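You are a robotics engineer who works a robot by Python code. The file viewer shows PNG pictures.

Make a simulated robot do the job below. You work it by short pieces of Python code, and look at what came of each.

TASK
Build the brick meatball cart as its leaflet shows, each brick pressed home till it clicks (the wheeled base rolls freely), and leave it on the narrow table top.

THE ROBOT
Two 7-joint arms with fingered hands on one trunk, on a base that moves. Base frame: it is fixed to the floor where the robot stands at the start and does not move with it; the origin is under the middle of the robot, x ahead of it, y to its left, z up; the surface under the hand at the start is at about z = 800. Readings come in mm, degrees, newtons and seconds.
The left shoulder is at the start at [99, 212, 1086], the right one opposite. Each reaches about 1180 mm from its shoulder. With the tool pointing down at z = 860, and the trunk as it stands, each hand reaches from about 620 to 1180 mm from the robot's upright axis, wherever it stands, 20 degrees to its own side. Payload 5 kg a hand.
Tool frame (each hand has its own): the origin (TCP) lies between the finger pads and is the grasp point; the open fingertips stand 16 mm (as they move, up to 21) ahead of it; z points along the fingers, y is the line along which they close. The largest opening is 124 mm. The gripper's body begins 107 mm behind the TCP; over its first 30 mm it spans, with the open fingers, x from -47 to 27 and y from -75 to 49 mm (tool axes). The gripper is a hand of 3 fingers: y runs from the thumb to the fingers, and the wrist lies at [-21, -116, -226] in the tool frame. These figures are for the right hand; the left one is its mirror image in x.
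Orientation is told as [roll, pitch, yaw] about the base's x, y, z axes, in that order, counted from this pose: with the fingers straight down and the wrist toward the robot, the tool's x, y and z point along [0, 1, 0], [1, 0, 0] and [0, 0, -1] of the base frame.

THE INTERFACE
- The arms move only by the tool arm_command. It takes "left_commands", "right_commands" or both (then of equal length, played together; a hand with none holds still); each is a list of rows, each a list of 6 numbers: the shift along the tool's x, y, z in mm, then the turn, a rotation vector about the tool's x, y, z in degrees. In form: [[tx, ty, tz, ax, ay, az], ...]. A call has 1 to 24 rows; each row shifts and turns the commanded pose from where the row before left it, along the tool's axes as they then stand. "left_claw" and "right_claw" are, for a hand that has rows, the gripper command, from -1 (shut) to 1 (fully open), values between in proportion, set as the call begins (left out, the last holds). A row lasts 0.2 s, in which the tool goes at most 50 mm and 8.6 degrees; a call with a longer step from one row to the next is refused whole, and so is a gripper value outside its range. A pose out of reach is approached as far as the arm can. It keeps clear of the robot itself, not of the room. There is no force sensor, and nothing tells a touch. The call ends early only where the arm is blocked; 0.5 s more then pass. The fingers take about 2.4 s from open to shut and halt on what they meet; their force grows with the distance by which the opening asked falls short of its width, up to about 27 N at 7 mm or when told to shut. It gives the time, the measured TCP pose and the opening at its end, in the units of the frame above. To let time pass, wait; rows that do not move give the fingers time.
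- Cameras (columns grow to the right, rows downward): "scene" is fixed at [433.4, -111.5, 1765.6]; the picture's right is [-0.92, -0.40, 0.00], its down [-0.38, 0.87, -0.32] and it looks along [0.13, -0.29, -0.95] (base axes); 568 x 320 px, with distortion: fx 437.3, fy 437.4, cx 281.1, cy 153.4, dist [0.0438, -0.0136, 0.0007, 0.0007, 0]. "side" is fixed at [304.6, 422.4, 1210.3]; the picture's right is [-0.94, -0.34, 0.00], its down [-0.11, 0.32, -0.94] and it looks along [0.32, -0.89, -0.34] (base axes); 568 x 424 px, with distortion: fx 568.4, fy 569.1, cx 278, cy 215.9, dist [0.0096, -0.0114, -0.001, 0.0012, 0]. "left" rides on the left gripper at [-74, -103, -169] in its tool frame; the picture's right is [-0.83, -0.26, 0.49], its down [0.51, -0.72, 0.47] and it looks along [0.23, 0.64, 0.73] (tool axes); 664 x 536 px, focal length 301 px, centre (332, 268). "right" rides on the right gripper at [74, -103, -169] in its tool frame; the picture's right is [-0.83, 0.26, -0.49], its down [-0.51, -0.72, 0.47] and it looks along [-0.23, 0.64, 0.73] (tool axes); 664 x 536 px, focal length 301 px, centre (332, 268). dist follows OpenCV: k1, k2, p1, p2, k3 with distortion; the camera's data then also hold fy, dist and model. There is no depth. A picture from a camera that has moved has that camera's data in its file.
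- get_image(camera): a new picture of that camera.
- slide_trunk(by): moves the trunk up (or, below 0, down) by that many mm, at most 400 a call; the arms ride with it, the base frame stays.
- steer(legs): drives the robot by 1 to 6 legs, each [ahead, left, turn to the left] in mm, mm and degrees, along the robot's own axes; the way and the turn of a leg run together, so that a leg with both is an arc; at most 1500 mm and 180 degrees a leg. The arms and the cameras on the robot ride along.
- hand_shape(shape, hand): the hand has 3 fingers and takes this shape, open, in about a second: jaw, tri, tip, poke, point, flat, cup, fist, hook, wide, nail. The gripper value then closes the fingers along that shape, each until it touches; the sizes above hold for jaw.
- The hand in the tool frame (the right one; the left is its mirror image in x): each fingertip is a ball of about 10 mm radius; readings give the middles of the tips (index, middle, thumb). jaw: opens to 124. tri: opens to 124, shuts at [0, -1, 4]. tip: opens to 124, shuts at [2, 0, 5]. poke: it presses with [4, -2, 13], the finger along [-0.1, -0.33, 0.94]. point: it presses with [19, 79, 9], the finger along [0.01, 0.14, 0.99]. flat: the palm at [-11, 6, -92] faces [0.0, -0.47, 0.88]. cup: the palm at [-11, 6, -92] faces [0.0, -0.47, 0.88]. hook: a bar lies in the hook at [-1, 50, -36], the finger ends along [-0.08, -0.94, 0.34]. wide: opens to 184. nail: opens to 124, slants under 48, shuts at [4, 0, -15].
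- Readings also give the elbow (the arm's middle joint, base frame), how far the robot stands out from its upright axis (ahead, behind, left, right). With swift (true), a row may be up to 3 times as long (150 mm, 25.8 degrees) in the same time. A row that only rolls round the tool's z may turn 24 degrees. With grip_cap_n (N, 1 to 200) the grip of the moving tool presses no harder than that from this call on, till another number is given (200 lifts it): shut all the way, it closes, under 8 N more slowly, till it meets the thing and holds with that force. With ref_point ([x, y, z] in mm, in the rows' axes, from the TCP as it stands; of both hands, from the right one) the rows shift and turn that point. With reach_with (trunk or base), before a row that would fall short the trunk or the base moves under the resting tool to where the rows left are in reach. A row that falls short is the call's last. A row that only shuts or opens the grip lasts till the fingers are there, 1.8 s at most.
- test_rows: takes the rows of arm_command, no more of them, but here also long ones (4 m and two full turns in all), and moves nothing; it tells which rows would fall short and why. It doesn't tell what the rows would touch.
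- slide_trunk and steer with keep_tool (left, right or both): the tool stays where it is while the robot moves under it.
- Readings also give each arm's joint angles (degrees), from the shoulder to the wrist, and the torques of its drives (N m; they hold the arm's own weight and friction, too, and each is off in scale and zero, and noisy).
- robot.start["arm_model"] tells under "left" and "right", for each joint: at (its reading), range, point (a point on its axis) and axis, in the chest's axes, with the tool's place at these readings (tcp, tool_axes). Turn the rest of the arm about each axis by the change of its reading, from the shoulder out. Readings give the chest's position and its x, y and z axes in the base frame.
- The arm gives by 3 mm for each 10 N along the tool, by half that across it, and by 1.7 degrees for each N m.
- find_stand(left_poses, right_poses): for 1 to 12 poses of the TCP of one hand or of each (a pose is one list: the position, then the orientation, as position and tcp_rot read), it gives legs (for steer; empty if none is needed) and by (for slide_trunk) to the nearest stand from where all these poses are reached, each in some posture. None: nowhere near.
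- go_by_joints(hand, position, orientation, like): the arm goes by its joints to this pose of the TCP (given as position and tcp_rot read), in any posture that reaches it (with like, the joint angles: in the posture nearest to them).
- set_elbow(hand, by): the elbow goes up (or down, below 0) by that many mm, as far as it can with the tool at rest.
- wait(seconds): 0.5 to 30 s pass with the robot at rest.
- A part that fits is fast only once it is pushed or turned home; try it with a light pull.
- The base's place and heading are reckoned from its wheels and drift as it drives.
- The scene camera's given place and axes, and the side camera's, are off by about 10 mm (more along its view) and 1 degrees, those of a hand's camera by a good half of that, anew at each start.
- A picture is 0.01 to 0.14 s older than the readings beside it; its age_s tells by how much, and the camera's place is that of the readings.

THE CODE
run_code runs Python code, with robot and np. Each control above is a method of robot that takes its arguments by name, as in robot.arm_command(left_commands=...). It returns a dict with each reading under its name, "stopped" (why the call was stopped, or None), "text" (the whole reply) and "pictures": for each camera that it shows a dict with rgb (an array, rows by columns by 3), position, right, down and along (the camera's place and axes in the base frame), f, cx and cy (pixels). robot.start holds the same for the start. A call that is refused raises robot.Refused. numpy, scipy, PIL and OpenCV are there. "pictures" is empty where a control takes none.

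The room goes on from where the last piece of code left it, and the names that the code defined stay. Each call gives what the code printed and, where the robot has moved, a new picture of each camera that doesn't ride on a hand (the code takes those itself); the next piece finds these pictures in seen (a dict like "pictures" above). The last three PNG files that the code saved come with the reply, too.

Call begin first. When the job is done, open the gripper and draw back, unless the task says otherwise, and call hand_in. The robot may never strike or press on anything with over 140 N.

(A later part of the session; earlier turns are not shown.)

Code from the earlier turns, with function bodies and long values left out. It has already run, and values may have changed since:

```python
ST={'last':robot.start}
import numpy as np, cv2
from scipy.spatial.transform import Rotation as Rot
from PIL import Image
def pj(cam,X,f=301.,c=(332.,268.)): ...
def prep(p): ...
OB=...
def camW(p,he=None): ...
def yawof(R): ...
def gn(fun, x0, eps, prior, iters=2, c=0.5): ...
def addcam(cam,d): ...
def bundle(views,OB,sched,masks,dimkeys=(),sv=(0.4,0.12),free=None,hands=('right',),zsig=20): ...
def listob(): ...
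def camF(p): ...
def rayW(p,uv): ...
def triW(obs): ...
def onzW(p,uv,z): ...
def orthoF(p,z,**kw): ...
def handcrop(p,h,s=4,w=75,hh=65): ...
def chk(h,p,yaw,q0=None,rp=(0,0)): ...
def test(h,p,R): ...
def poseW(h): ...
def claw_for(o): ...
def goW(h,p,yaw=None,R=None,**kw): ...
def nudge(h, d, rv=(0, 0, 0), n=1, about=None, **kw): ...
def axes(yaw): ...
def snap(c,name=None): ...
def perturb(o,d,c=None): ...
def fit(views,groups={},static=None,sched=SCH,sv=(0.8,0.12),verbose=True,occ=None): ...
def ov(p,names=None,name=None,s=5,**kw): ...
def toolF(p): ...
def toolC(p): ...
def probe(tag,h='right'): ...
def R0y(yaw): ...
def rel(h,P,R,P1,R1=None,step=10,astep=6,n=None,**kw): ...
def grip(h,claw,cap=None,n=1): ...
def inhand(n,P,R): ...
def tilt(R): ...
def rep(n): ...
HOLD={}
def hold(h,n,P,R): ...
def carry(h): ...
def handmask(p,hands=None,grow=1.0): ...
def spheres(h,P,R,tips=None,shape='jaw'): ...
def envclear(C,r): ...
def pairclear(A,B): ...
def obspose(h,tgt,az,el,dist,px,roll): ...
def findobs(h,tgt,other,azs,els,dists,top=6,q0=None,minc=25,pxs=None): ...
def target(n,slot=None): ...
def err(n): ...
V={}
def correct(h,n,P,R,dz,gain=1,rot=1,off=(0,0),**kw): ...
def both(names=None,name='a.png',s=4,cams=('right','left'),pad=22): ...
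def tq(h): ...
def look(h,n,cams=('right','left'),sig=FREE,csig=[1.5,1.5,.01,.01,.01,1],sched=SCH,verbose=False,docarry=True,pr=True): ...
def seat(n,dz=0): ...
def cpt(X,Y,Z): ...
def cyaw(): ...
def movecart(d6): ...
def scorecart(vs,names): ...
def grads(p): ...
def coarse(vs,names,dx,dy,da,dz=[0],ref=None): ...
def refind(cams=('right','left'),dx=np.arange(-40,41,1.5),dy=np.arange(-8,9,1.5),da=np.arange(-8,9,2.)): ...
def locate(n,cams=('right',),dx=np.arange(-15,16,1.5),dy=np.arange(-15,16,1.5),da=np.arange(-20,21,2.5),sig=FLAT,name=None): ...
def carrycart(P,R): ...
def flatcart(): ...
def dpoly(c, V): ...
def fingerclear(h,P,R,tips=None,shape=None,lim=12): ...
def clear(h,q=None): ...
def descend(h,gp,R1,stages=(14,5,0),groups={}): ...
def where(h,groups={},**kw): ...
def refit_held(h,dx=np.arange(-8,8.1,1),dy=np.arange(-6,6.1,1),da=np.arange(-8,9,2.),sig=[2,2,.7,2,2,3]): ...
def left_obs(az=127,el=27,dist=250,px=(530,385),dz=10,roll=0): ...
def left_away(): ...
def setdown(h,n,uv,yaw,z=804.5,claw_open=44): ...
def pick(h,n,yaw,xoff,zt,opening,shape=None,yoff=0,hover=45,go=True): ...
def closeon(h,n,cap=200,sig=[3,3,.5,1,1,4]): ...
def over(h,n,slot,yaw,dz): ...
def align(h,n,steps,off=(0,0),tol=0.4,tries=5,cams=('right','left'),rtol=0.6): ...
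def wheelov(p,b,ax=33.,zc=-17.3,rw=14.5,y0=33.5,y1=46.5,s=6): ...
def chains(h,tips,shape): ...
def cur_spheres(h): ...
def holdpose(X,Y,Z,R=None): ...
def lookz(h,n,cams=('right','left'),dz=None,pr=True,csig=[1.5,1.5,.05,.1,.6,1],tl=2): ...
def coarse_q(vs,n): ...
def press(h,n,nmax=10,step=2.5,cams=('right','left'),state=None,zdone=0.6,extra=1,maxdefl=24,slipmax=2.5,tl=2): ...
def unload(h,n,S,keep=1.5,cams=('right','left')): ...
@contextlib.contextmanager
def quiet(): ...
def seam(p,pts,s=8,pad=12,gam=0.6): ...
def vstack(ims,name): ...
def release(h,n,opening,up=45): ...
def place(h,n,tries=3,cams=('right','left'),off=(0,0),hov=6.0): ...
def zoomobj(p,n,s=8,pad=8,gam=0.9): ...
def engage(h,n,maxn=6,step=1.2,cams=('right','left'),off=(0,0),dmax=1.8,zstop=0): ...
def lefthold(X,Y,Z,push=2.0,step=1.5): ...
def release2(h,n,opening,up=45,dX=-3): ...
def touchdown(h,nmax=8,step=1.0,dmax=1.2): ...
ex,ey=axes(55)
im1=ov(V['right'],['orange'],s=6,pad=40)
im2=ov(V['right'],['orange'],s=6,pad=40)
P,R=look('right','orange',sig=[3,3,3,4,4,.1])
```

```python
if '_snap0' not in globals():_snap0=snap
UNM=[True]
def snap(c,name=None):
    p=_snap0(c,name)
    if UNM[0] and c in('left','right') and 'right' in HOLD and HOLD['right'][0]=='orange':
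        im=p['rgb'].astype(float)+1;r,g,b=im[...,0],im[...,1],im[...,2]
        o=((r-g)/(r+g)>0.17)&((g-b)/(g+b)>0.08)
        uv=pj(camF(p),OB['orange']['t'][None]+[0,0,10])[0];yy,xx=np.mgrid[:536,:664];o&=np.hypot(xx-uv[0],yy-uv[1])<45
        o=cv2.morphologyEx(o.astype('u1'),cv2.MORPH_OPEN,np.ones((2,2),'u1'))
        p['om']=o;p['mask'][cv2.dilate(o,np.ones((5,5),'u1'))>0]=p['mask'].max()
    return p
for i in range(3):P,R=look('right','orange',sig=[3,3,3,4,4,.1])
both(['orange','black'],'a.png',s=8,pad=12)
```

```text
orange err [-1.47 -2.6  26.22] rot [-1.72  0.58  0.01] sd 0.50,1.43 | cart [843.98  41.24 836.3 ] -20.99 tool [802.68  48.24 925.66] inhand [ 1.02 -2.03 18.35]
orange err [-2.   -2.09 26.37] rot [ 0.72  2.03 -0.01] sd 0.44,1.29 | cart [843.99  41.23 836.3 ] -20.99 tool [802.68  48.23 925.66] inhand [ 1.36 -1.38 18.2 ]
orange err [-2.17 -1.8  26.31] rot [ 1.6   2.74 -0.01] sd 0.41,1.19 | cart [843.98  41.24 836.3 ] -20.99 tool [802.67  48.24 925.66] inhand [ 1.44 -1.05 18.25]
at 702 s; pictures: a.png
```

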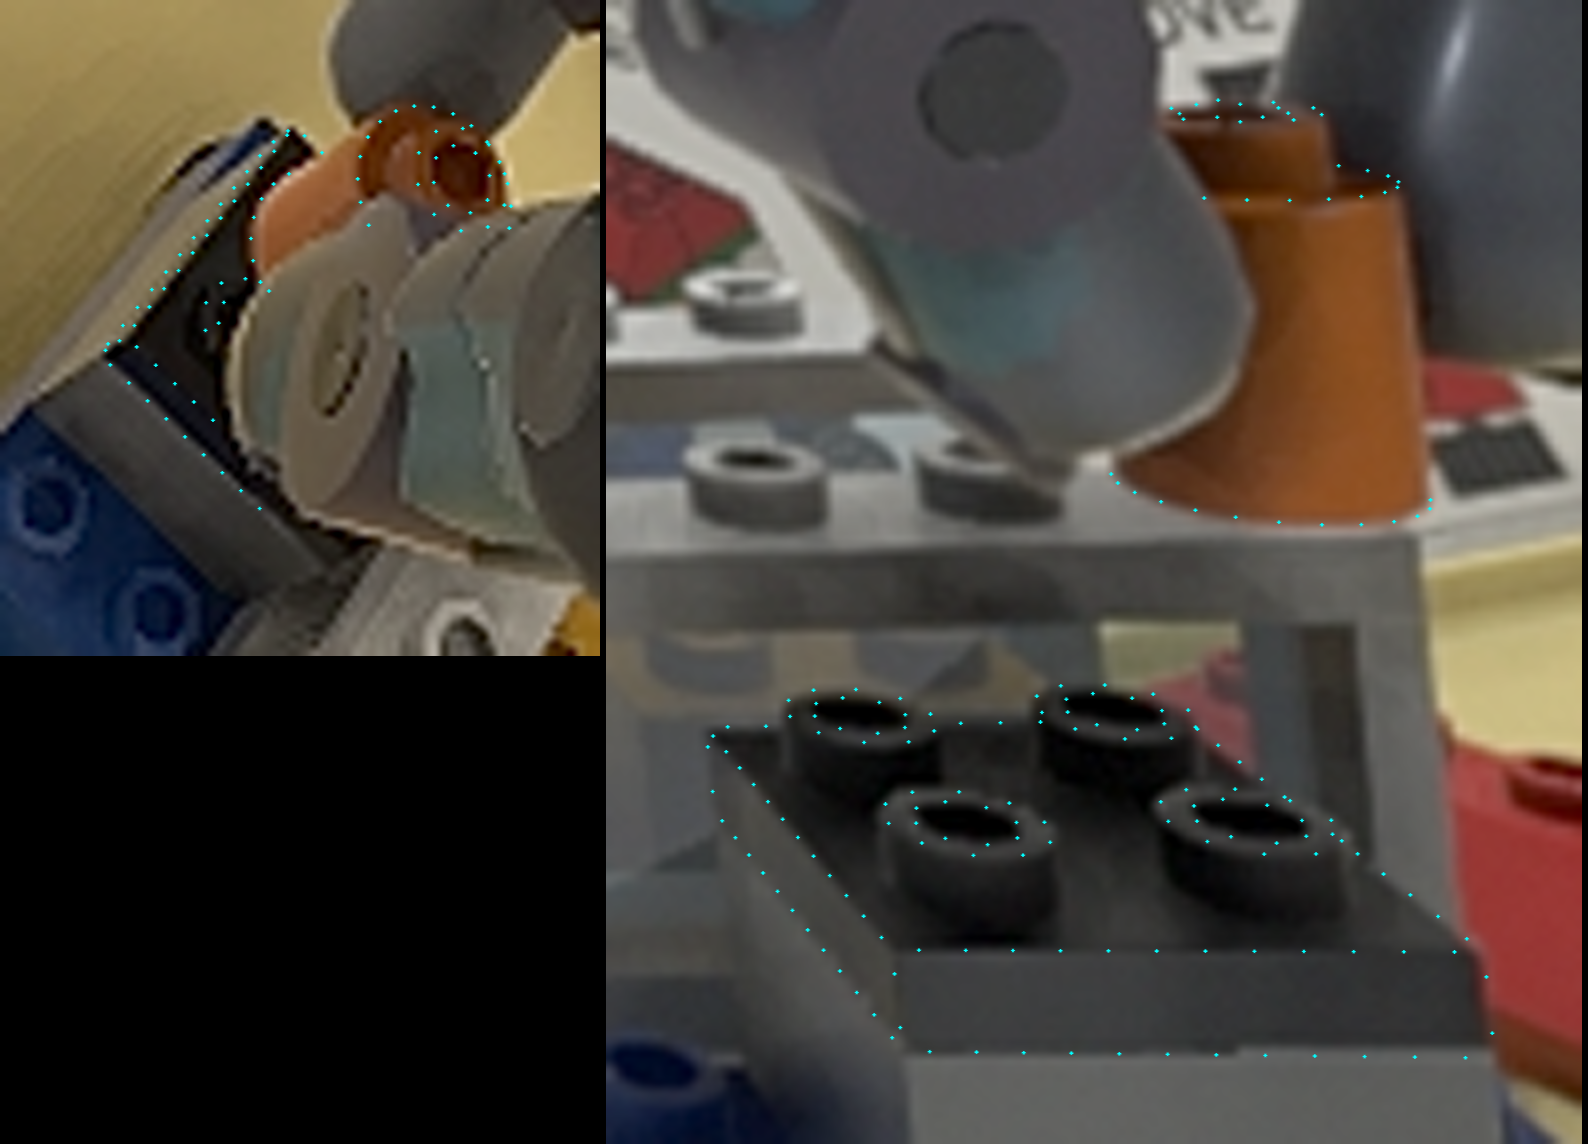

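```python
from scipy.spatial import ConvexHull
from scipy.ndimage import map_coordinates
from scipy.optimize import least_squares
def silh(cam,t,R,r,z0,z1,n=72):
    a=np.linspace(0,2*np.pi,n,endpoint=False);c=np.c_[r*np.cos(a),r*np.sin(a)]
    X=np.r_[np.c_[c,np.full(n,z0)],np.c_[c,np.full(n,z1)]]@R.T+t
    uv=pj(cam,X);return uv[ConvexHull(uv).vertices]
def sdist(poly,q):
    a=poly;b=np.roll(poly,-1,0);d=b-a;L=np.linalg.norm(d,axis=1);nn=np.c_[d[:,1],-d[:,0]]/L[:,None]
    return ((q[:,None]-a[None])*nn[None]).sum(2).max(1)
def ocont(p):
    im=p['rgb'].astype(float)+1;r,g,b=im[...,0],im[...,1],im[...,2];f=r-g
    uv=pj(camF(p),OB['orange']['t'][None]+[0,0,10])[0];yy,xx=np.mgrid[:536,:664]
    o=((r-g)/(r+g)>0.13)&((g-b)/(g+b)>0.04)&(np.hypot(xx-uv[0],yy-uv[1])<42)
    n,lab=cv2.connectedComponents(o.astype('u1'));k=np.argmax(np.bincount(lab[lab>0]));o=(lab==k).astype('u1')
    c=max(cv2.findContours(o,cv2.RETR_EXTERNAL,cv2.CHAIN_APPROX_NONE)[0],key=len)[:,0].astype(float)
    sm=cv2.GaussianBlur(o.astype('f4'),(0,0),1.5);gy,gx=np.gradient(sm);out=[];s=np.arange(-2.5,3.01,.1)
    for q in c:
        nn=-np.array([gx[int(q[1]),int(q[0])],gy[int(q[1]),int(q[0])]]);nn/=np.linalg.norm(nn)+1e-9
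        P_=q+s[:,None]*nn;pr=np.stack([map_coordinates(im[...,k],[P_[:,1],P_[:,0]],order=3) for k in range(3)],1) if False else None
        pr=np.stack([cv2.remap(im[...,k].astype('f4'),P_[None,:,0].astype('f4'),P_[None,:,1].astype('f4'),cv2.INTER_CUBIC)[0] for k in range(3)],1)
        d=pr[-1]-pr[0]
        if np.linalg.norm(d)<25:continue
        w=(pr-pr[0])@d/(d@d);i=np.argmax(w>0.5);out.append(P_[i]-0.05*nn)
    return np.array(out)
def ofit(cams=('right','left'),sig=(3,3,3,4,4),show=None,pr=True):
    o=OB['orange'];cs=[camF(V[c]) for c in cams];Q=[ocont(V[c]) for c in cams]
    def ps(x):return o['t']+x[:3],Rot.from_rotvec(np.radians([x[3],x[4],0])).as_matrix()@o['R']
    def rs(x):
        t,R=ps(x);return [np.minimum(sdist(silh(c,t,R,7.9,0,19.2),q),sdist(silh(c,t,R,4.8,19,23.4),q)) for c,q in zip(cs,Q)]
    x=np.zeros(5)
    for th in (2.5,1.5,1.0,.7,.7):
        r=np.concatenate(rs(x));keep=(r>-th)&(r<th*1.5)
        s=least_squares(lambda x:np.r_[np.concatenate(rs(x))[keep]/0.5,x/np.array(sig)],x,loss='soft_l1',diff_step=None,x_scale=1);x=s.x
    t,R=ps(x);OB['orange']=dict(kind=o['kind'],t=t,R=R);sd=np.sqrt(np.diag(np.linalg.inv(s.jac.T@s.jac)))
    P,Rr=toolF(V['right'])
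    if 'right' in HOLD:hold('right','orange',P,Rr)
    if pr:print('orange',*err('orange'),'sd',sd,'n',keep.sum(),'rms',np.sqrt((np.concatenate(rs(x))[keep]**2).mean()).round(2),'inhand',HOLD['right'][1] if 'right' in HOLD else '')
    if show:
        ims=[]
        for c,cam,q,r in zip(cams,cs,Q,rs(x)):
            u0=(pj(cam,t[None]+[0,0,6])[0]-42).astype(int).clip(0,[664-84,536-84]);s_=10
            im=cv2.resize(V[c]['rgb'][u0[1]:u0[1]+84,u0[0]:u0[0]+84],None,fx=s_,fy=s_,interpolation=cv2.INTER_CUBIC).copy()
            f=lambda q:((q-u0+.5)*s_).astype(np.int32)
            for pl in (silh(cam,t,R,7.9,0,19.2),silh(cam,t,R,4.8,19,23.4)):cv2.polylines(im,[f(pl)],True,(0,255,255),1)
            for a,b in zip(f(q),r):cv2.circle(im,tuple(map(int,a)),2,(0,255,0) if abs(b)<.7 else (255,0,255),-1)
            ims.append(im)
        Image.fromarray(np.hstack(ims)).save(show)
    return P,Rr
ofit();ofit(show='a.png')
```

```text
orange [-2.24 -1.56 26.03] [ 2.96  5.02 -0.04] sd [0.11 0.13 0.05 0.45 0.42] n 121 rms 0.34 inhand [ 1.44 -0.81 18.53]
orange [-2.25 -1.56 26.03] [ 2.98  5.05 -0.04] sd [0.11 0.13 0.05 0.44 0.42] n 121 rms 0.34 inhand [ 1.44 -0.8  18.53]
at 702 s; pictures: a.png
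```

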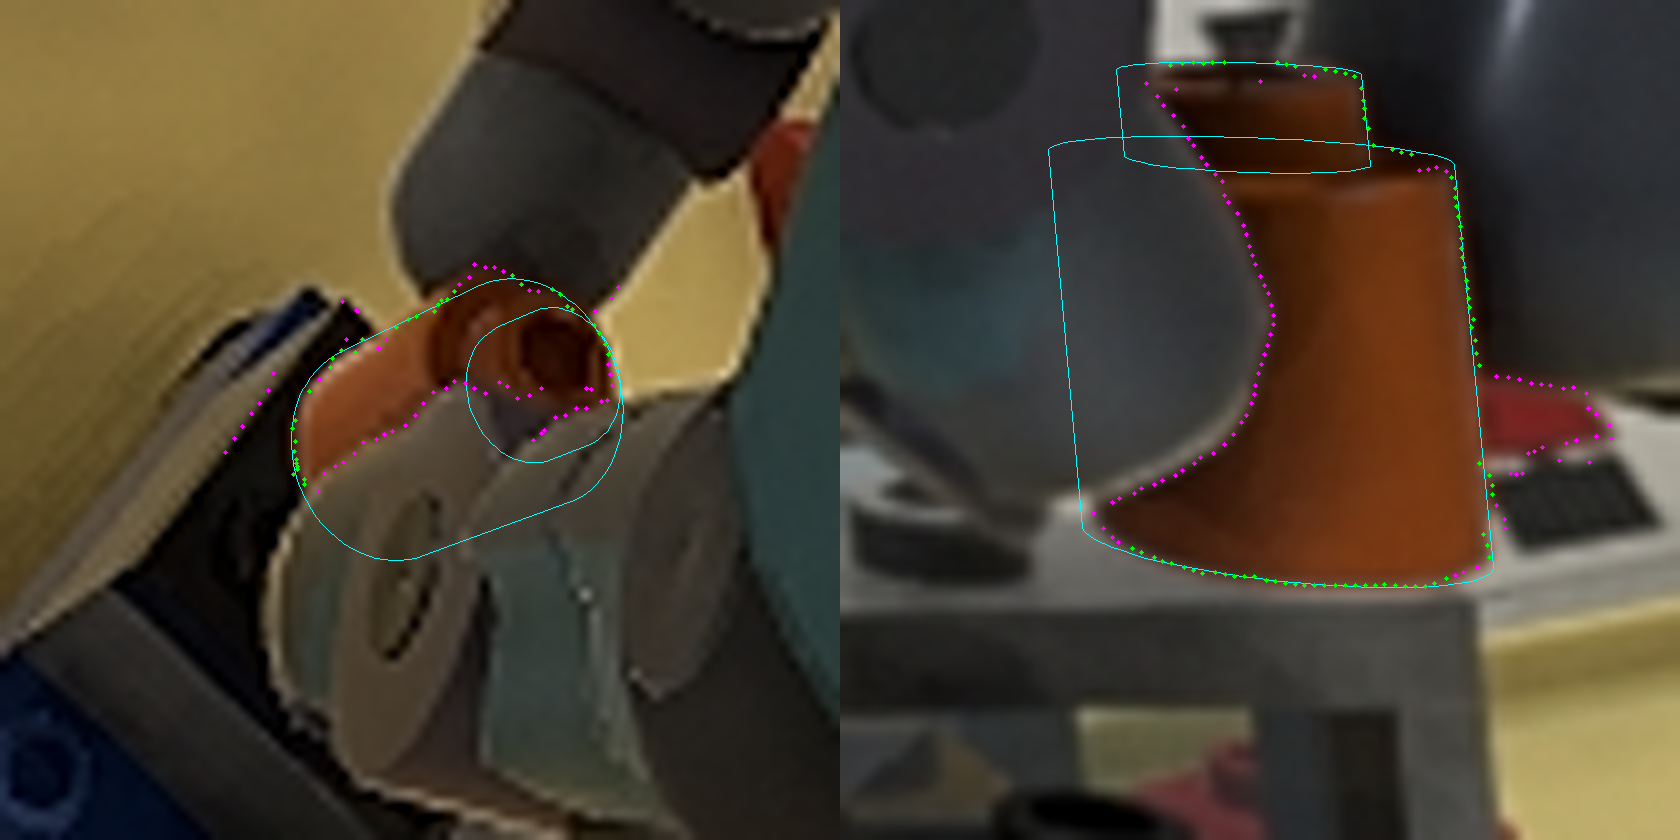

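```python
def olook(show=None,sig=(3,3,3,2,2)):
    P,R=look('right','orange',sig=[2,2,2,1,1,.1],pr=True);return ofit(show=show,sig=sig)
P,R=toolF(V['right'])
correct('right','orange',P,R,8,rot=0.3)
P,R=olook('b.png')
both(['orange','black'],'a.png',s=8,pad=12)
```

```text
orange err [-0.75  0.78  7.59] rot [2.38 3.01 0.  ] sd 0.35,0.81 | cart [843.87  41.33 836.3 ] -21.01 tool [804.61  49.99 907.26] inhand [ 1.66 -0.44 18.55]
orange [-0.89  0.46  7.44] [ 1.69  3.91 -0.04] sd [0.12 0.13 0.05 0.5  0.49] n 148 rms 0.34 inhand [ 1.9 -0.7 18.7]
at 704 s; pictures: scene, side, b.png, a.png
```

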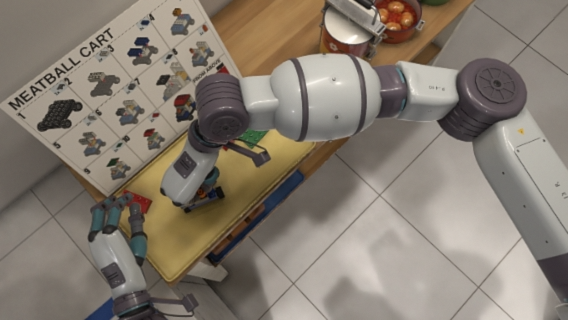

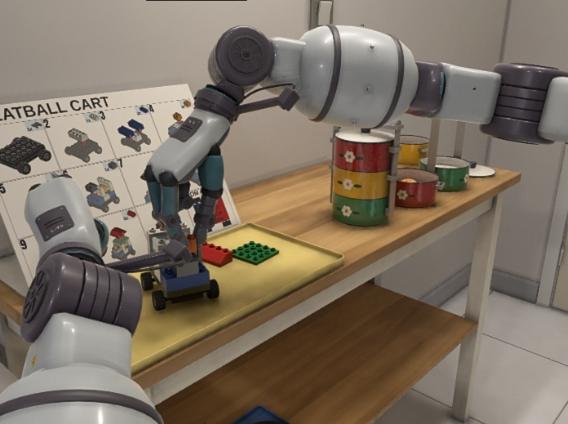

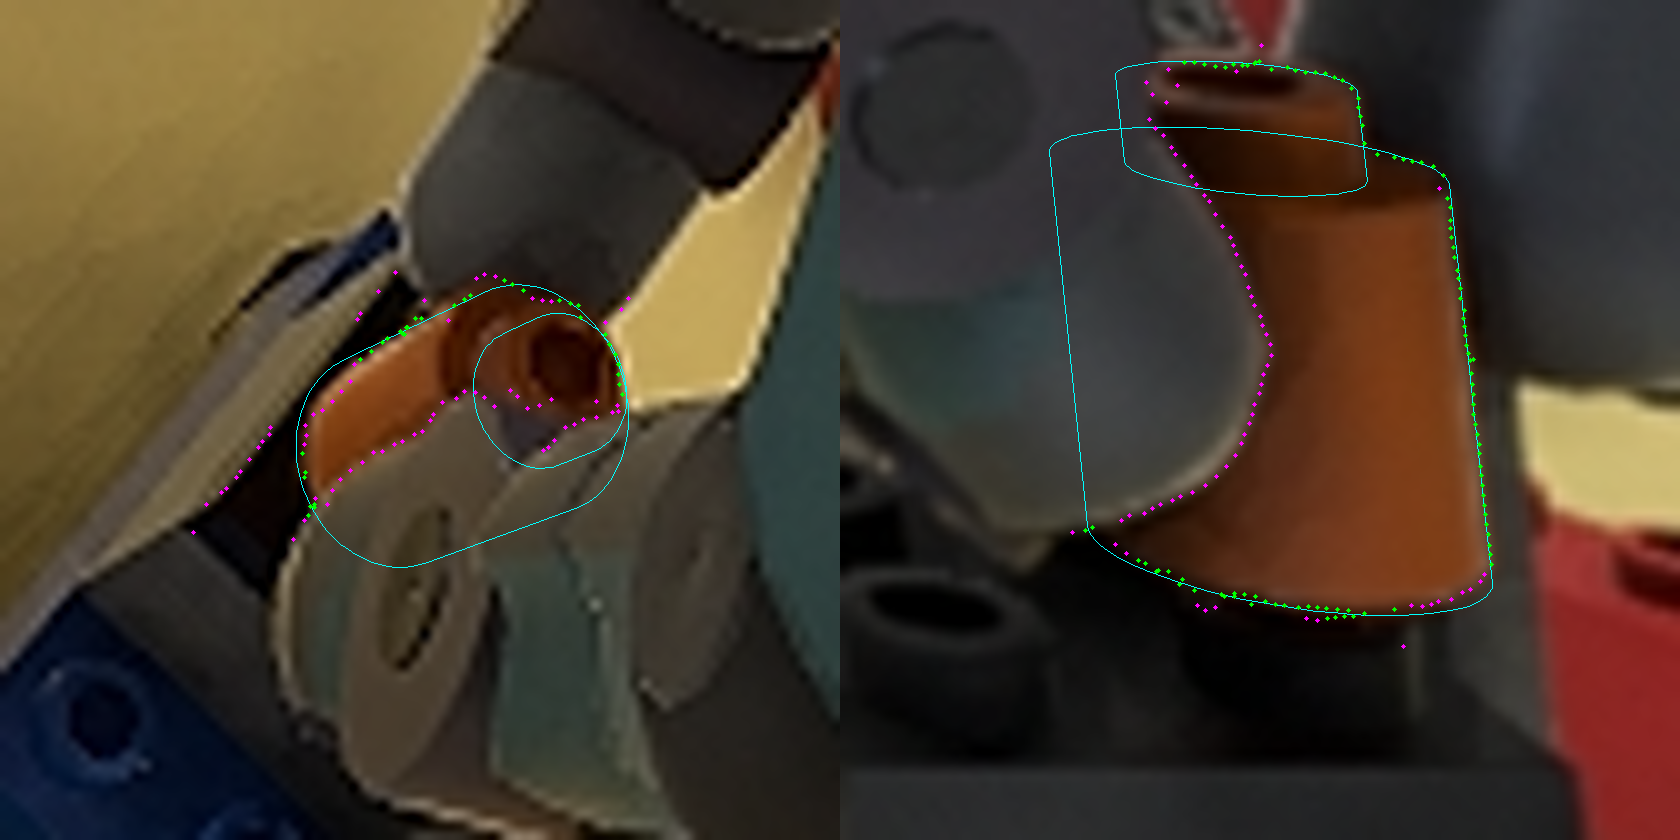

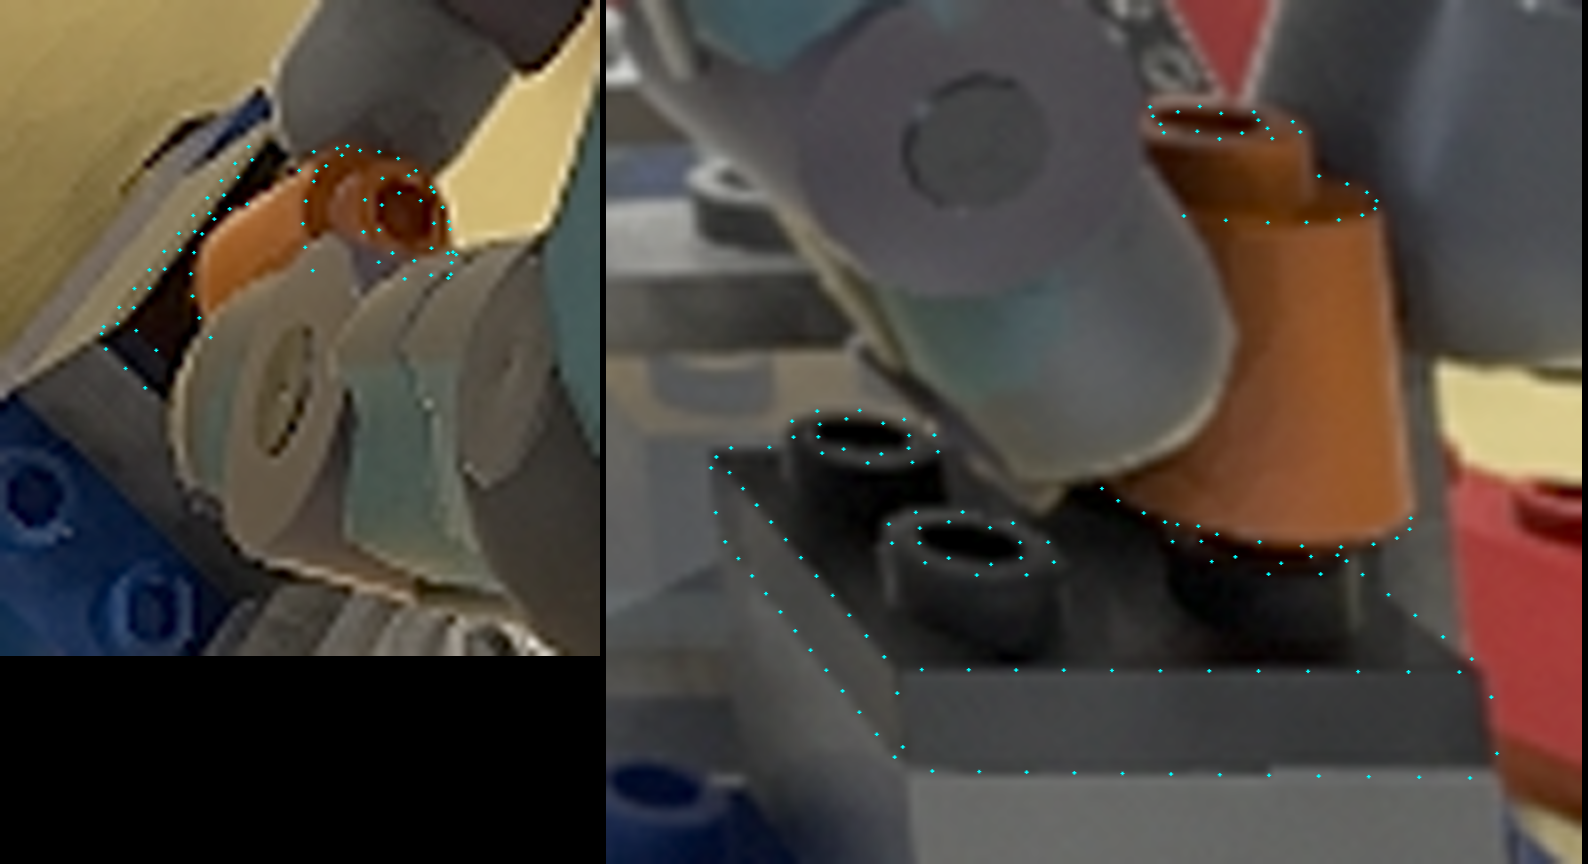

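```python
def olook(show=None,sig=(1,1,1,1,1)):
    P,R=look('right','orange',sig=[.3,.3,.3,.3,.3,.1],pr=False);P,R=ofit(show=show,sig=sig)
    print('    cart',OB['base']['t'],round(yawof(OB['base']['R']),2),'tool',P);return P,R
P,R=toolF(V['right'])
correct('right','orange',P,R,6,rot=0,off=(-0.3,0));P,R=olook()
for k in range(4):
    e,a=err('orange')
    if np.abs(e[:2]-[-0.3,0]).max()<0.35:break
    correct('right','orange',P,R,6+0.8*(k%2==0),rot=0,off=(-0.3,0),gain=.75);P,R=olook()
z0=err('orange')[0][2];tot=0
for i in range(5):
    nudge('right',[0,0,-1]);tot+=1;P,R=olook();e,a=err('orange');d=tot-(z0-e[2]);print('   defl',round(d,1))
    if d>1.0:break
ofit(show='b.png',sig=(1,1,1,1,1))
```

```text
orange [0.52 0.07 5.49] [ 0.76  3.3  -0.04] sd [0.11 0.12 0.05 0.47 0.43] n 135 rms 0.31 inhand [ 1.44 -0.82 18.62]
    cart [843.77  41.24 836.3 ] -21.0 tool [805.23  49.16 905.22]
orange [-0.42 -2.31  6.7 ] [-4.19  4.12 -0.03] sd [0.15 0.15 0.05 0.61 0.62] n 143 rms 0.38 inhand [ 2.36 -2.02 18.69]
    cart [843.88  41.21 836.3 ] -20.98 tool [804.62  48.38 906.48]
orange [0.37 1.19 6.67] [-0.35  1.61 -0.01] sd [0.12 0.13 0.06 0.58 0.54] n 145 rms 0.31 inhand [ 1.26 -1.21 18.37]
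    cart [843.94  41.31 836.3 ] -21.03 tool [805.54  50.75 906.13]
orange [-0.03 -0.25  6.96] [-1.04 -0.66  0.  ] sd [0.1  0.12 0.06 0.54 0.48] n 141 rms 0.33 inhand [ 0.95 -1.4  18.41]
    cart [843.9   41.21 836.3 ] -20.98 tool [804.3   49.64 906.45]
orange [ 0.01 -0.28  5.79] [-1.11 -1.03  0.  ] sd [0.09 0.11 0.06 0.46 0.41] n 143 rms 0.31 inhand [ 0.82 -1.34 18.47]
    cart [843.85  41.23 836.3 ] -21.0 tool [804.14  49.57 905.34]
   defl -0.2
orange [ 0.39 -0.51  4.72] [-1.83 -2.24  0.  ] sd [0.11 0.14 0.07 0.59 0.51] n 128 rms 0.35 inhand [ 0.49 -1.7  18.47]
    cart [843.83  41.32 836.3 ] -21.03 tool [804.09  49.7  904.26]
   defl -0.2
orange [ 0.16 -0.84  4.09] [-0.69 -2.39 -0.02] sd [0.12 0.18 0.06 0.69 0.49] n 116 rms 0.36 inhand [ 0.23 -1.43 18.34]
    cart [843.7   41.25 836.3 ] -20.99 tool [803.32  49.12 903.51]
   defl 0.1
orange [ 0.21 -0.99  4.09] [-0.9  -2.09 -0.01] sd [0.11 0.15 0.06 0.57 0.45] n 119 rms 0.38 inhand [ 0.2  -1.64 18.26]
    cart [843.86  41.21 836.3 ] -21.01 tool [803.47  49.15 903.42]
   defl 1.1
orange [ 0.21 -1.    4.09] [-0.92 -2.07 -0.01] sd [0.11 0.15 0.06 0.57 0.44] n 119 rms 0.38 inhand [ 0.21 -1.65 18.27]
at 707 s; pictures: scene, side, b.png
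```

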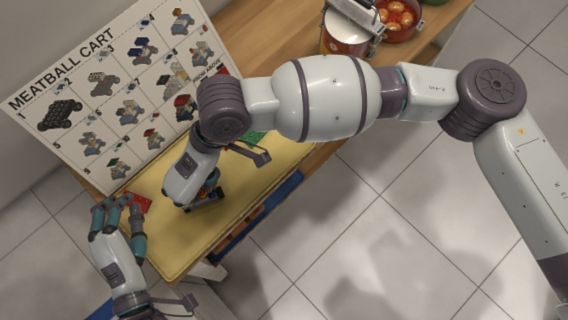

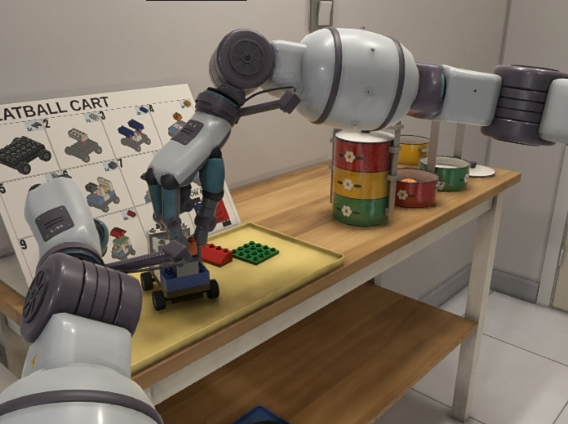

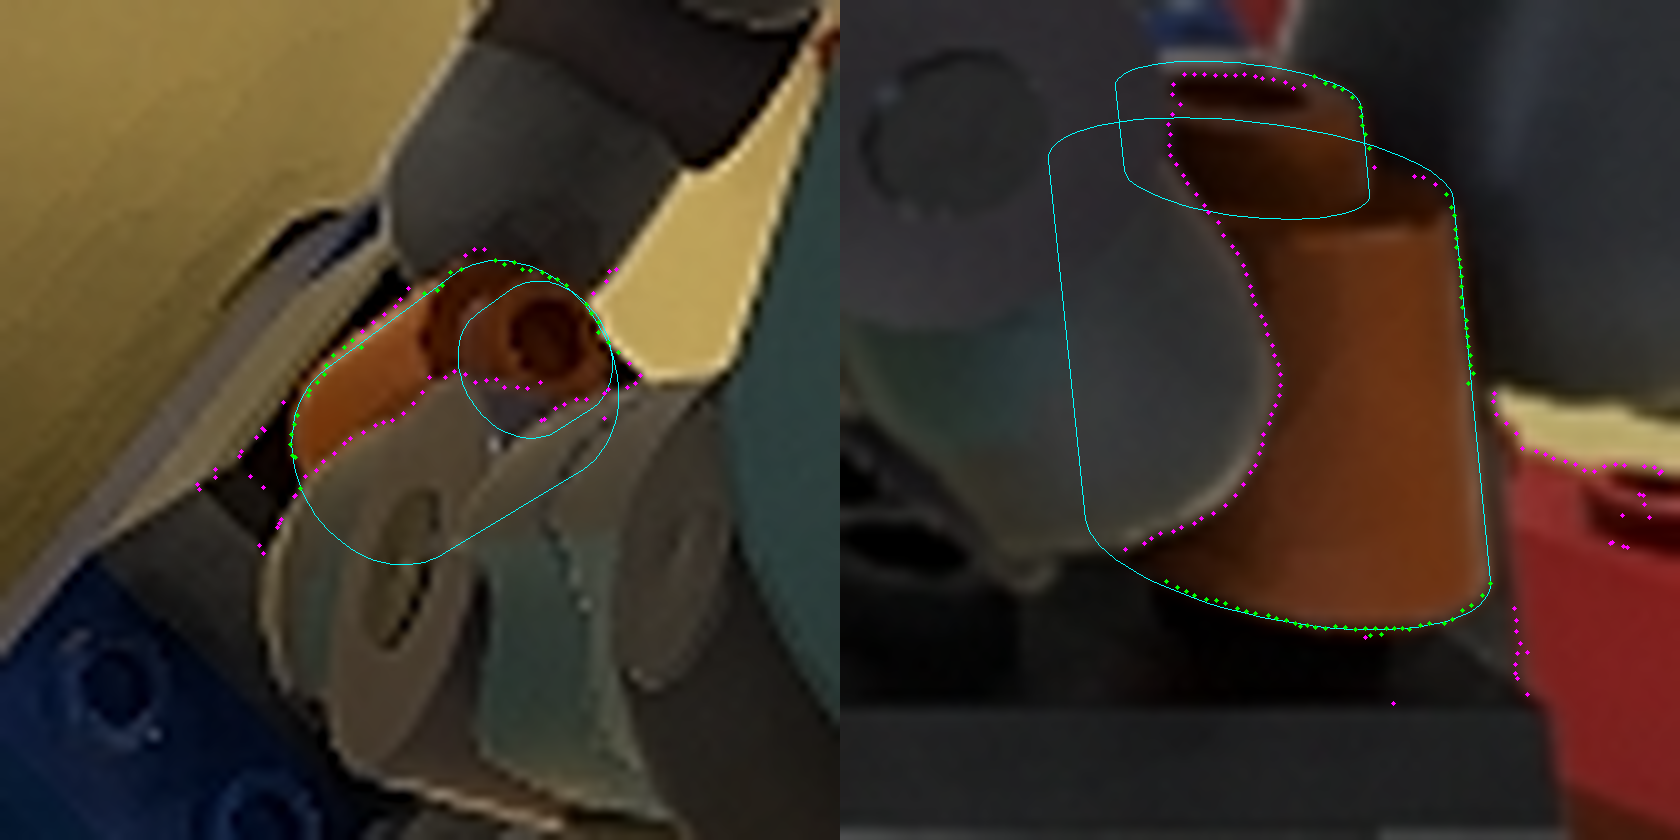

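```python
def otry(off=(0,0),hov=6.0):
    P,R=olook()
    for k in range(6):
        e,a=err('orange')
        if np.abs(e[:2]-off).max()<0.3 and k>0:break
        correct('right','orange',P,R,hov+0.8*(k%2==0),rot=0,off=off,gain=.7);P,R=olook()
    z0=err('orange')[0][2];tot=0
    for i in range(6):
        e,a=err('orange');dd=-OB['base']['R']@np.r_[(e[:2]-off)*0.5,0]*(e[2]>4.6)
        nudge('right',dd+[0,0,-1]);tot+=1;P,R=olook();e,a=err('orange');d=tot-(z0-e[2]);print('   defl',round(d,1))
        if d>1.0:break
    ofit(show='b.png',sig=(1,1,1,1,1));return d
nudge('right',[0,0,3.5],n=2)
d=otry(off=(0,0.1))
```

```text
orange [-0.03 -0.13  6.01] [-1.21 -0.56  0.01] sd [0.09 0.11 0.06 0.46 0.42] n 140 rms 0.34 inhand [ 0.81 -1.49 18.21]
    cart [843.75  41.33 836.3 ] -21.03 tool [804.04  49.98 905.3 ]
orange [ 0.09 -0.12  6.94] [-1.23 -0.67  0.01] sd [0.1  0.12 0.06 0.46 0.41] n 142 rms 0.33 inhand [ 0.74 -1.52 18.43]
    cart [843.69  41.27 836.3 ] -20.99 tool [804.04  49.9  906.45]
orange [-0.07 -0.08  6.  ] [-1.21 -0.6   0.01] sd [0.1  0.12 0.07 0.5  0.44] n 128 rms 0.34 inhand [ 0.85 -1.48 18.1 ]
    cart [843.65  41.27 836.3 ] -20.98 tool [803.96  49.92 905.19]
   defl 0.1
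orange [-0.05 -0.07  5.91] [-1.12 -0.49  0.01] sd [0.09 0.11 0.06 0.45 0.4 ] n 134 rms 0.33 inhand [ 0.79 -1.4  18.31]
    cart [843.68  41.25 836.3 ] -20.98 tool [803.94  49.84 905.31]
   defl 1.0
orange [ 0.19 -0.26  4.79] [-1.62 -1.42  0.01] sd [0.12 0.15 0.06 0.55 0.48] n 134 rms 0.35 inhand [ 0.56 -1.72 18.34]
    cart [843.73  41.34 836.3 ] -21.02 tool [803.97  50.04 904.2 ]
   defl 0.8
orange [ 0.69 -0.39  3.5 ] [-2.   -1.7   0.01] sd [0.1  0.12 0.06 0.46 0.41] n 133 rms 0.33 inhand [ 0.39 -1.79 18.68]
    cart [843.41  41.48 836.3 ] -21.02 tool [803.92  49.95 903.25]
   defl 0.6
orange [ 0.75 -0.43  3.13] [-2.18 -2.13  0.01] sd [0.1  0.12 0.06 0.47 0.42] n 129 rms 0.3 inhand [ 0.32 -1.91 18.4 ]
    cart [843.3   41.48 836.3 ] -20.99 tool [803.76  50.   902.59]
   defl 1.2
orange [ 0.77 -0.45  3.13] [-2.25 -2.25  0.01] sd [0.1  0.12 0.06 0.46 0.41] n 129 rms 0.3 inhand [ 0.3  -1.93 18.4 ]
at 711 s; pictures: scene, side, b.png
```

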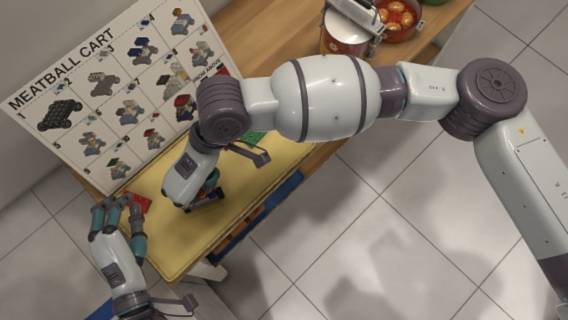

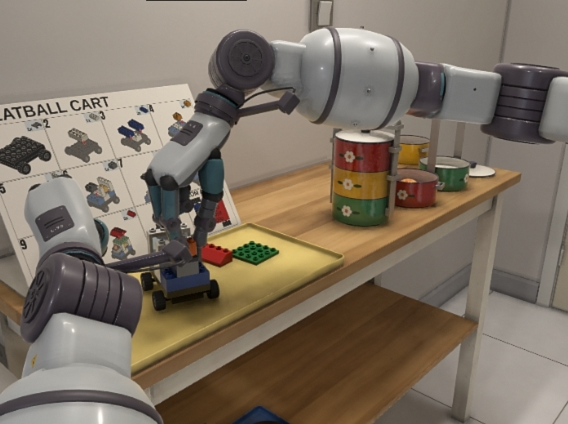

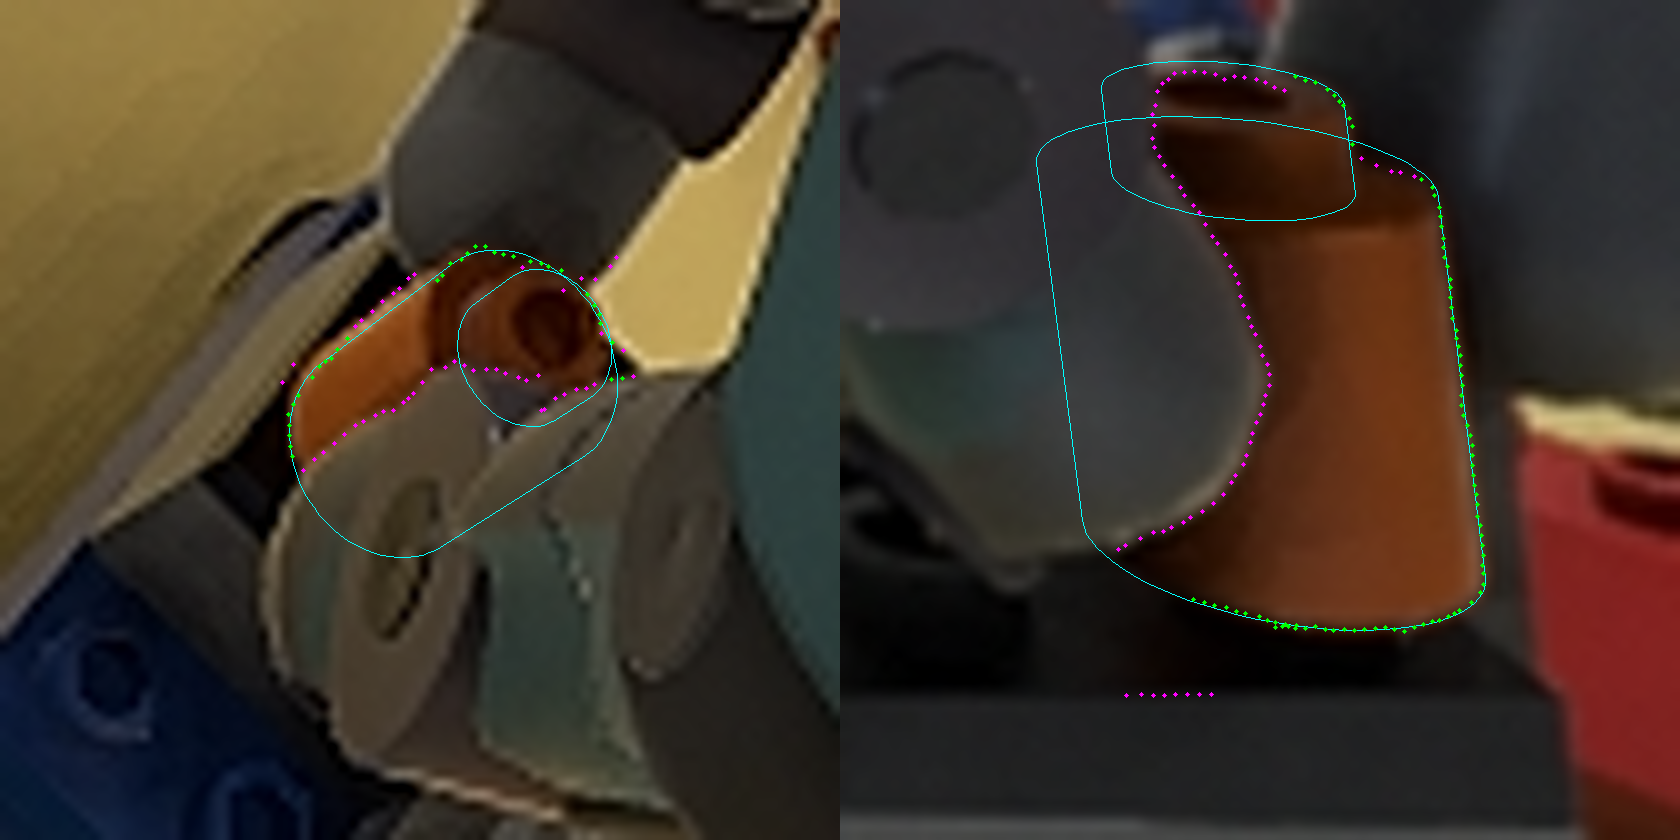

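```python
def opress(n,step=1.0,S=None):
    S=S or dict(z0=toolF(V['right'])[0][2],tot=0)
    for i in range(n):
        nudge('right',[0,0,-step]);S['tot']+=step
        P,R=look('right','orange',sig=[.3,.3,.3,.3,.3,.1],csig=[1.5,1.5,.05,.5,.8,1],pr=False);P,R=ofit(sig=(.5,.5,1,1,1))
        S['defl']=S['tot']-(S['z0']-P[2]);tl=tilt(OB['base']['R'])
        print('    cart',OB['base']['t'],round(yawof(OB['base']['R']),2),'tilt',tl,'tool',P,'defl',round(S['defl'],1),ST['last']['right_opening'])
        if np.abs(tl).max()>1.0 or err('orange')[0][2]<0.4 or S['defl']>4:break
    ofit(show='b.png',sig=(.5,.5,1,1,1),pr=False);return S
S=opress(7)
both(['orange','black','grey','base'],'a.png',s=4,pad=12)
```

```text
orange [ 0.67 -0.37  2.8 ] [-2.28 -2.77  0.  ] sd [0.1  0.12 0.07 0.48 0.43] n 132 rms 0.37 inhand [ 0.23 -1.83 18.17]
    cart [843.24  41.49 836.3 ] -20.97 tilt [0.07 0.01] tool [803.53  49.94 902.04] defl 0.4 11.1
orange [ 0.58 -0.36  2.79] [-2.21 -2.94 -0.  ] sd [0.1  0.11 0.06 0.47 0.42] n 138 rms 0.31 inhand [ 0.25 -1.75 18.1 ]
    cart [842.93  41.65 836.3 ] -20.97 tilt [0.02 0.05] tool [803.2   50.09 901.98] defl 1.4 11.1
orange [ 0.43 -0.3   1.57] [-2.22 -2.1   0.01] sd [0.13 0.15 0.07 0.56 0.51] n 105 rms 0.33 inhand [ 0.47 -1.77 17.88]
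    cart [842.78  41.78 836.29] -21.04 tilt [-0.01  0.14] tool [803.25  50.43 900.6 ] defl 1.0 11.3
orange [ 0.55 -0.34  0.97] [-3.76 -2.2   0.06] sd [0.12 0.14 0.07 0.58 0.51] n 112 rms 0.34 inhand [ 0.6  -2.12 17.82]
    cart [843.51  41.47 836.3 ] -21.01 tilt [-0.17 -0.46] tool [803.73  50.47 899.51] defl 0.9 11.3
orange [ 0.01 -0.8   0.27] [-3.57 -0.38  0.06] sd [0.14 0.15 0.06 0.58 0.55] n 100 rms 0.29 inhand [ 1.3  -2.37 18.5 ]
    cart [846.38  40.5  836.34] -21.06 tilt [-0.6  -2.12] tool [805.31  49.82 898.28] defl 0.7 11.3
at 714 s; pictures: scene, side, b.png, a.png
```

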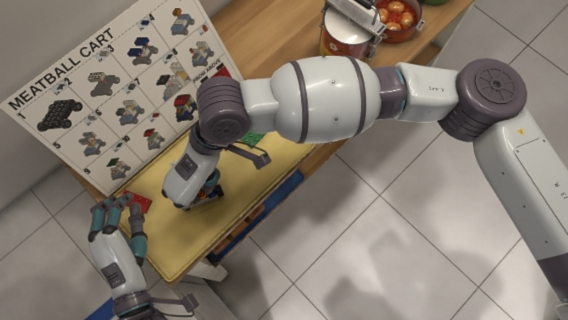

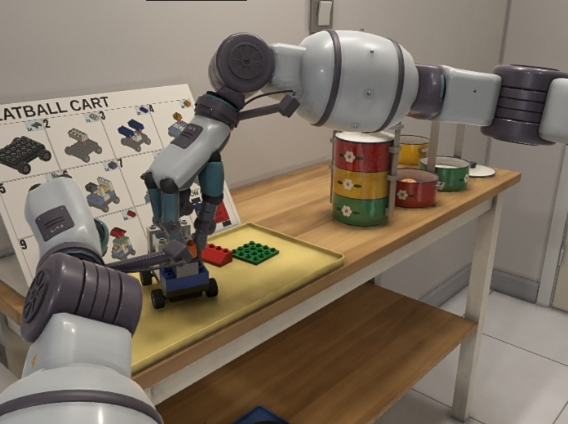

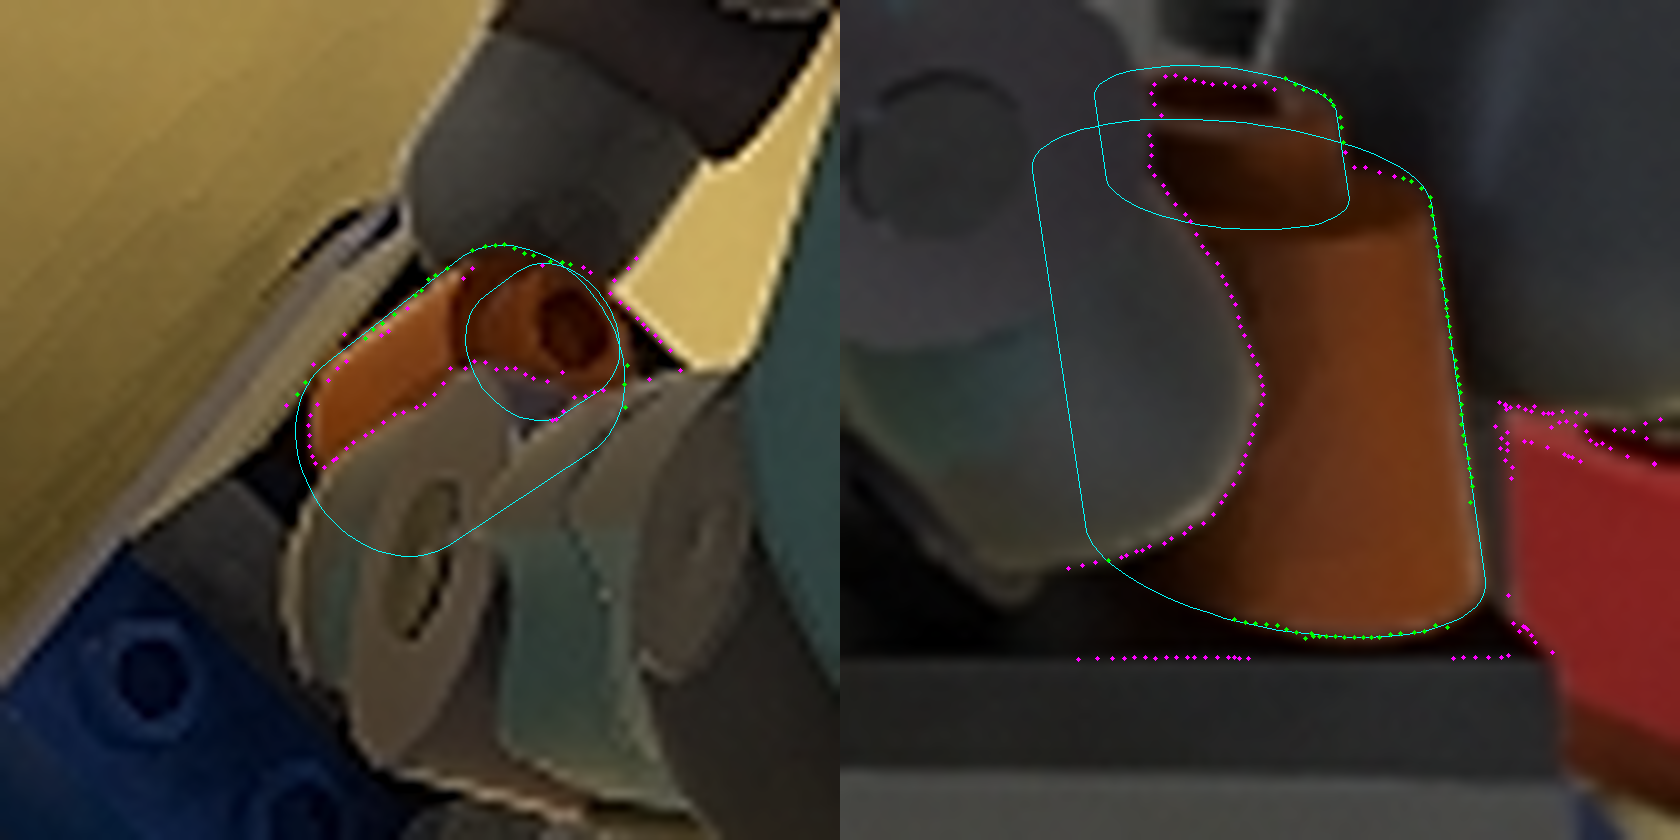

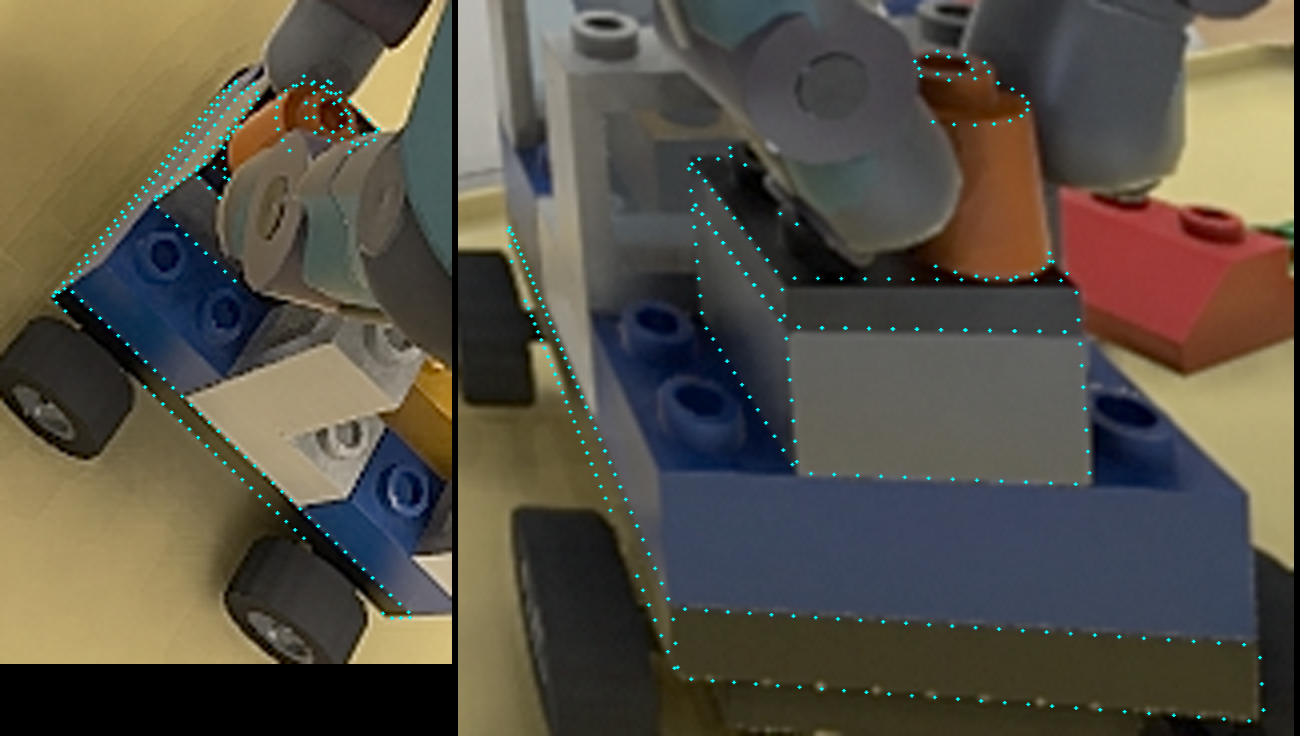

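```python
for i in range(3):
    nudge('right',[0,0,0.9])
    P,R=look('right','orange',sig=[.5,.5,.5,.3,.3,.1],csig=[2,2,1,.5,1.5,1],pr=False);P,R=ofit(sig=(.5,.5,1,1,1))
    tl=tilt(OB['base']['R']);print('    cart',OB['base']['t'],round(yawof(OB['base']['R']),2),'tilt',tl,'tool',P)
    if np.abs(tl).max()<0.3:break
both(['orange','black','grey','base'],'a.png',s=5,pad=12)
```

```text
orange [ 0.67 -0.47  0.42] [-3.31  1.4   0.03] sd [0.11 0.12 0.06 0.49 0.47] n 114 rms 0.31 inhand [ 0.24 -2.17 18.14]
    cart [847.24  39.84 838.6 ] -21.13 tilt [-1.54 -3.87] tool [804.63  49.89 898.93]
orange [ 0.56 -0.32  0.64] [-3.64  0.45  0.05] sd [0.13 0.17 0.07 0.63 0.54] n 91 rms 0.32 inhand [ 0.53 -2.02 17.85]
    cart [845.8   40.5  838.23] -21.28 tilt [-1.34 -3.36] tool [803.77  50.52 898.9 ]
orange [ 0.65 -0.55  0.8 ] [-4.17 -2.91  0.06] sd [0.11 0.13 0.07 0.52 0.47] n 112 rms 0.31 inhand [ 0.63 -2.04 18.06]
    cart [843.77  41.27 836.06] -21.32 tilt [0.03 0.08] tool [804.5   50.01 899.74]
at 716 s; pictures: scene, side, a.png
```

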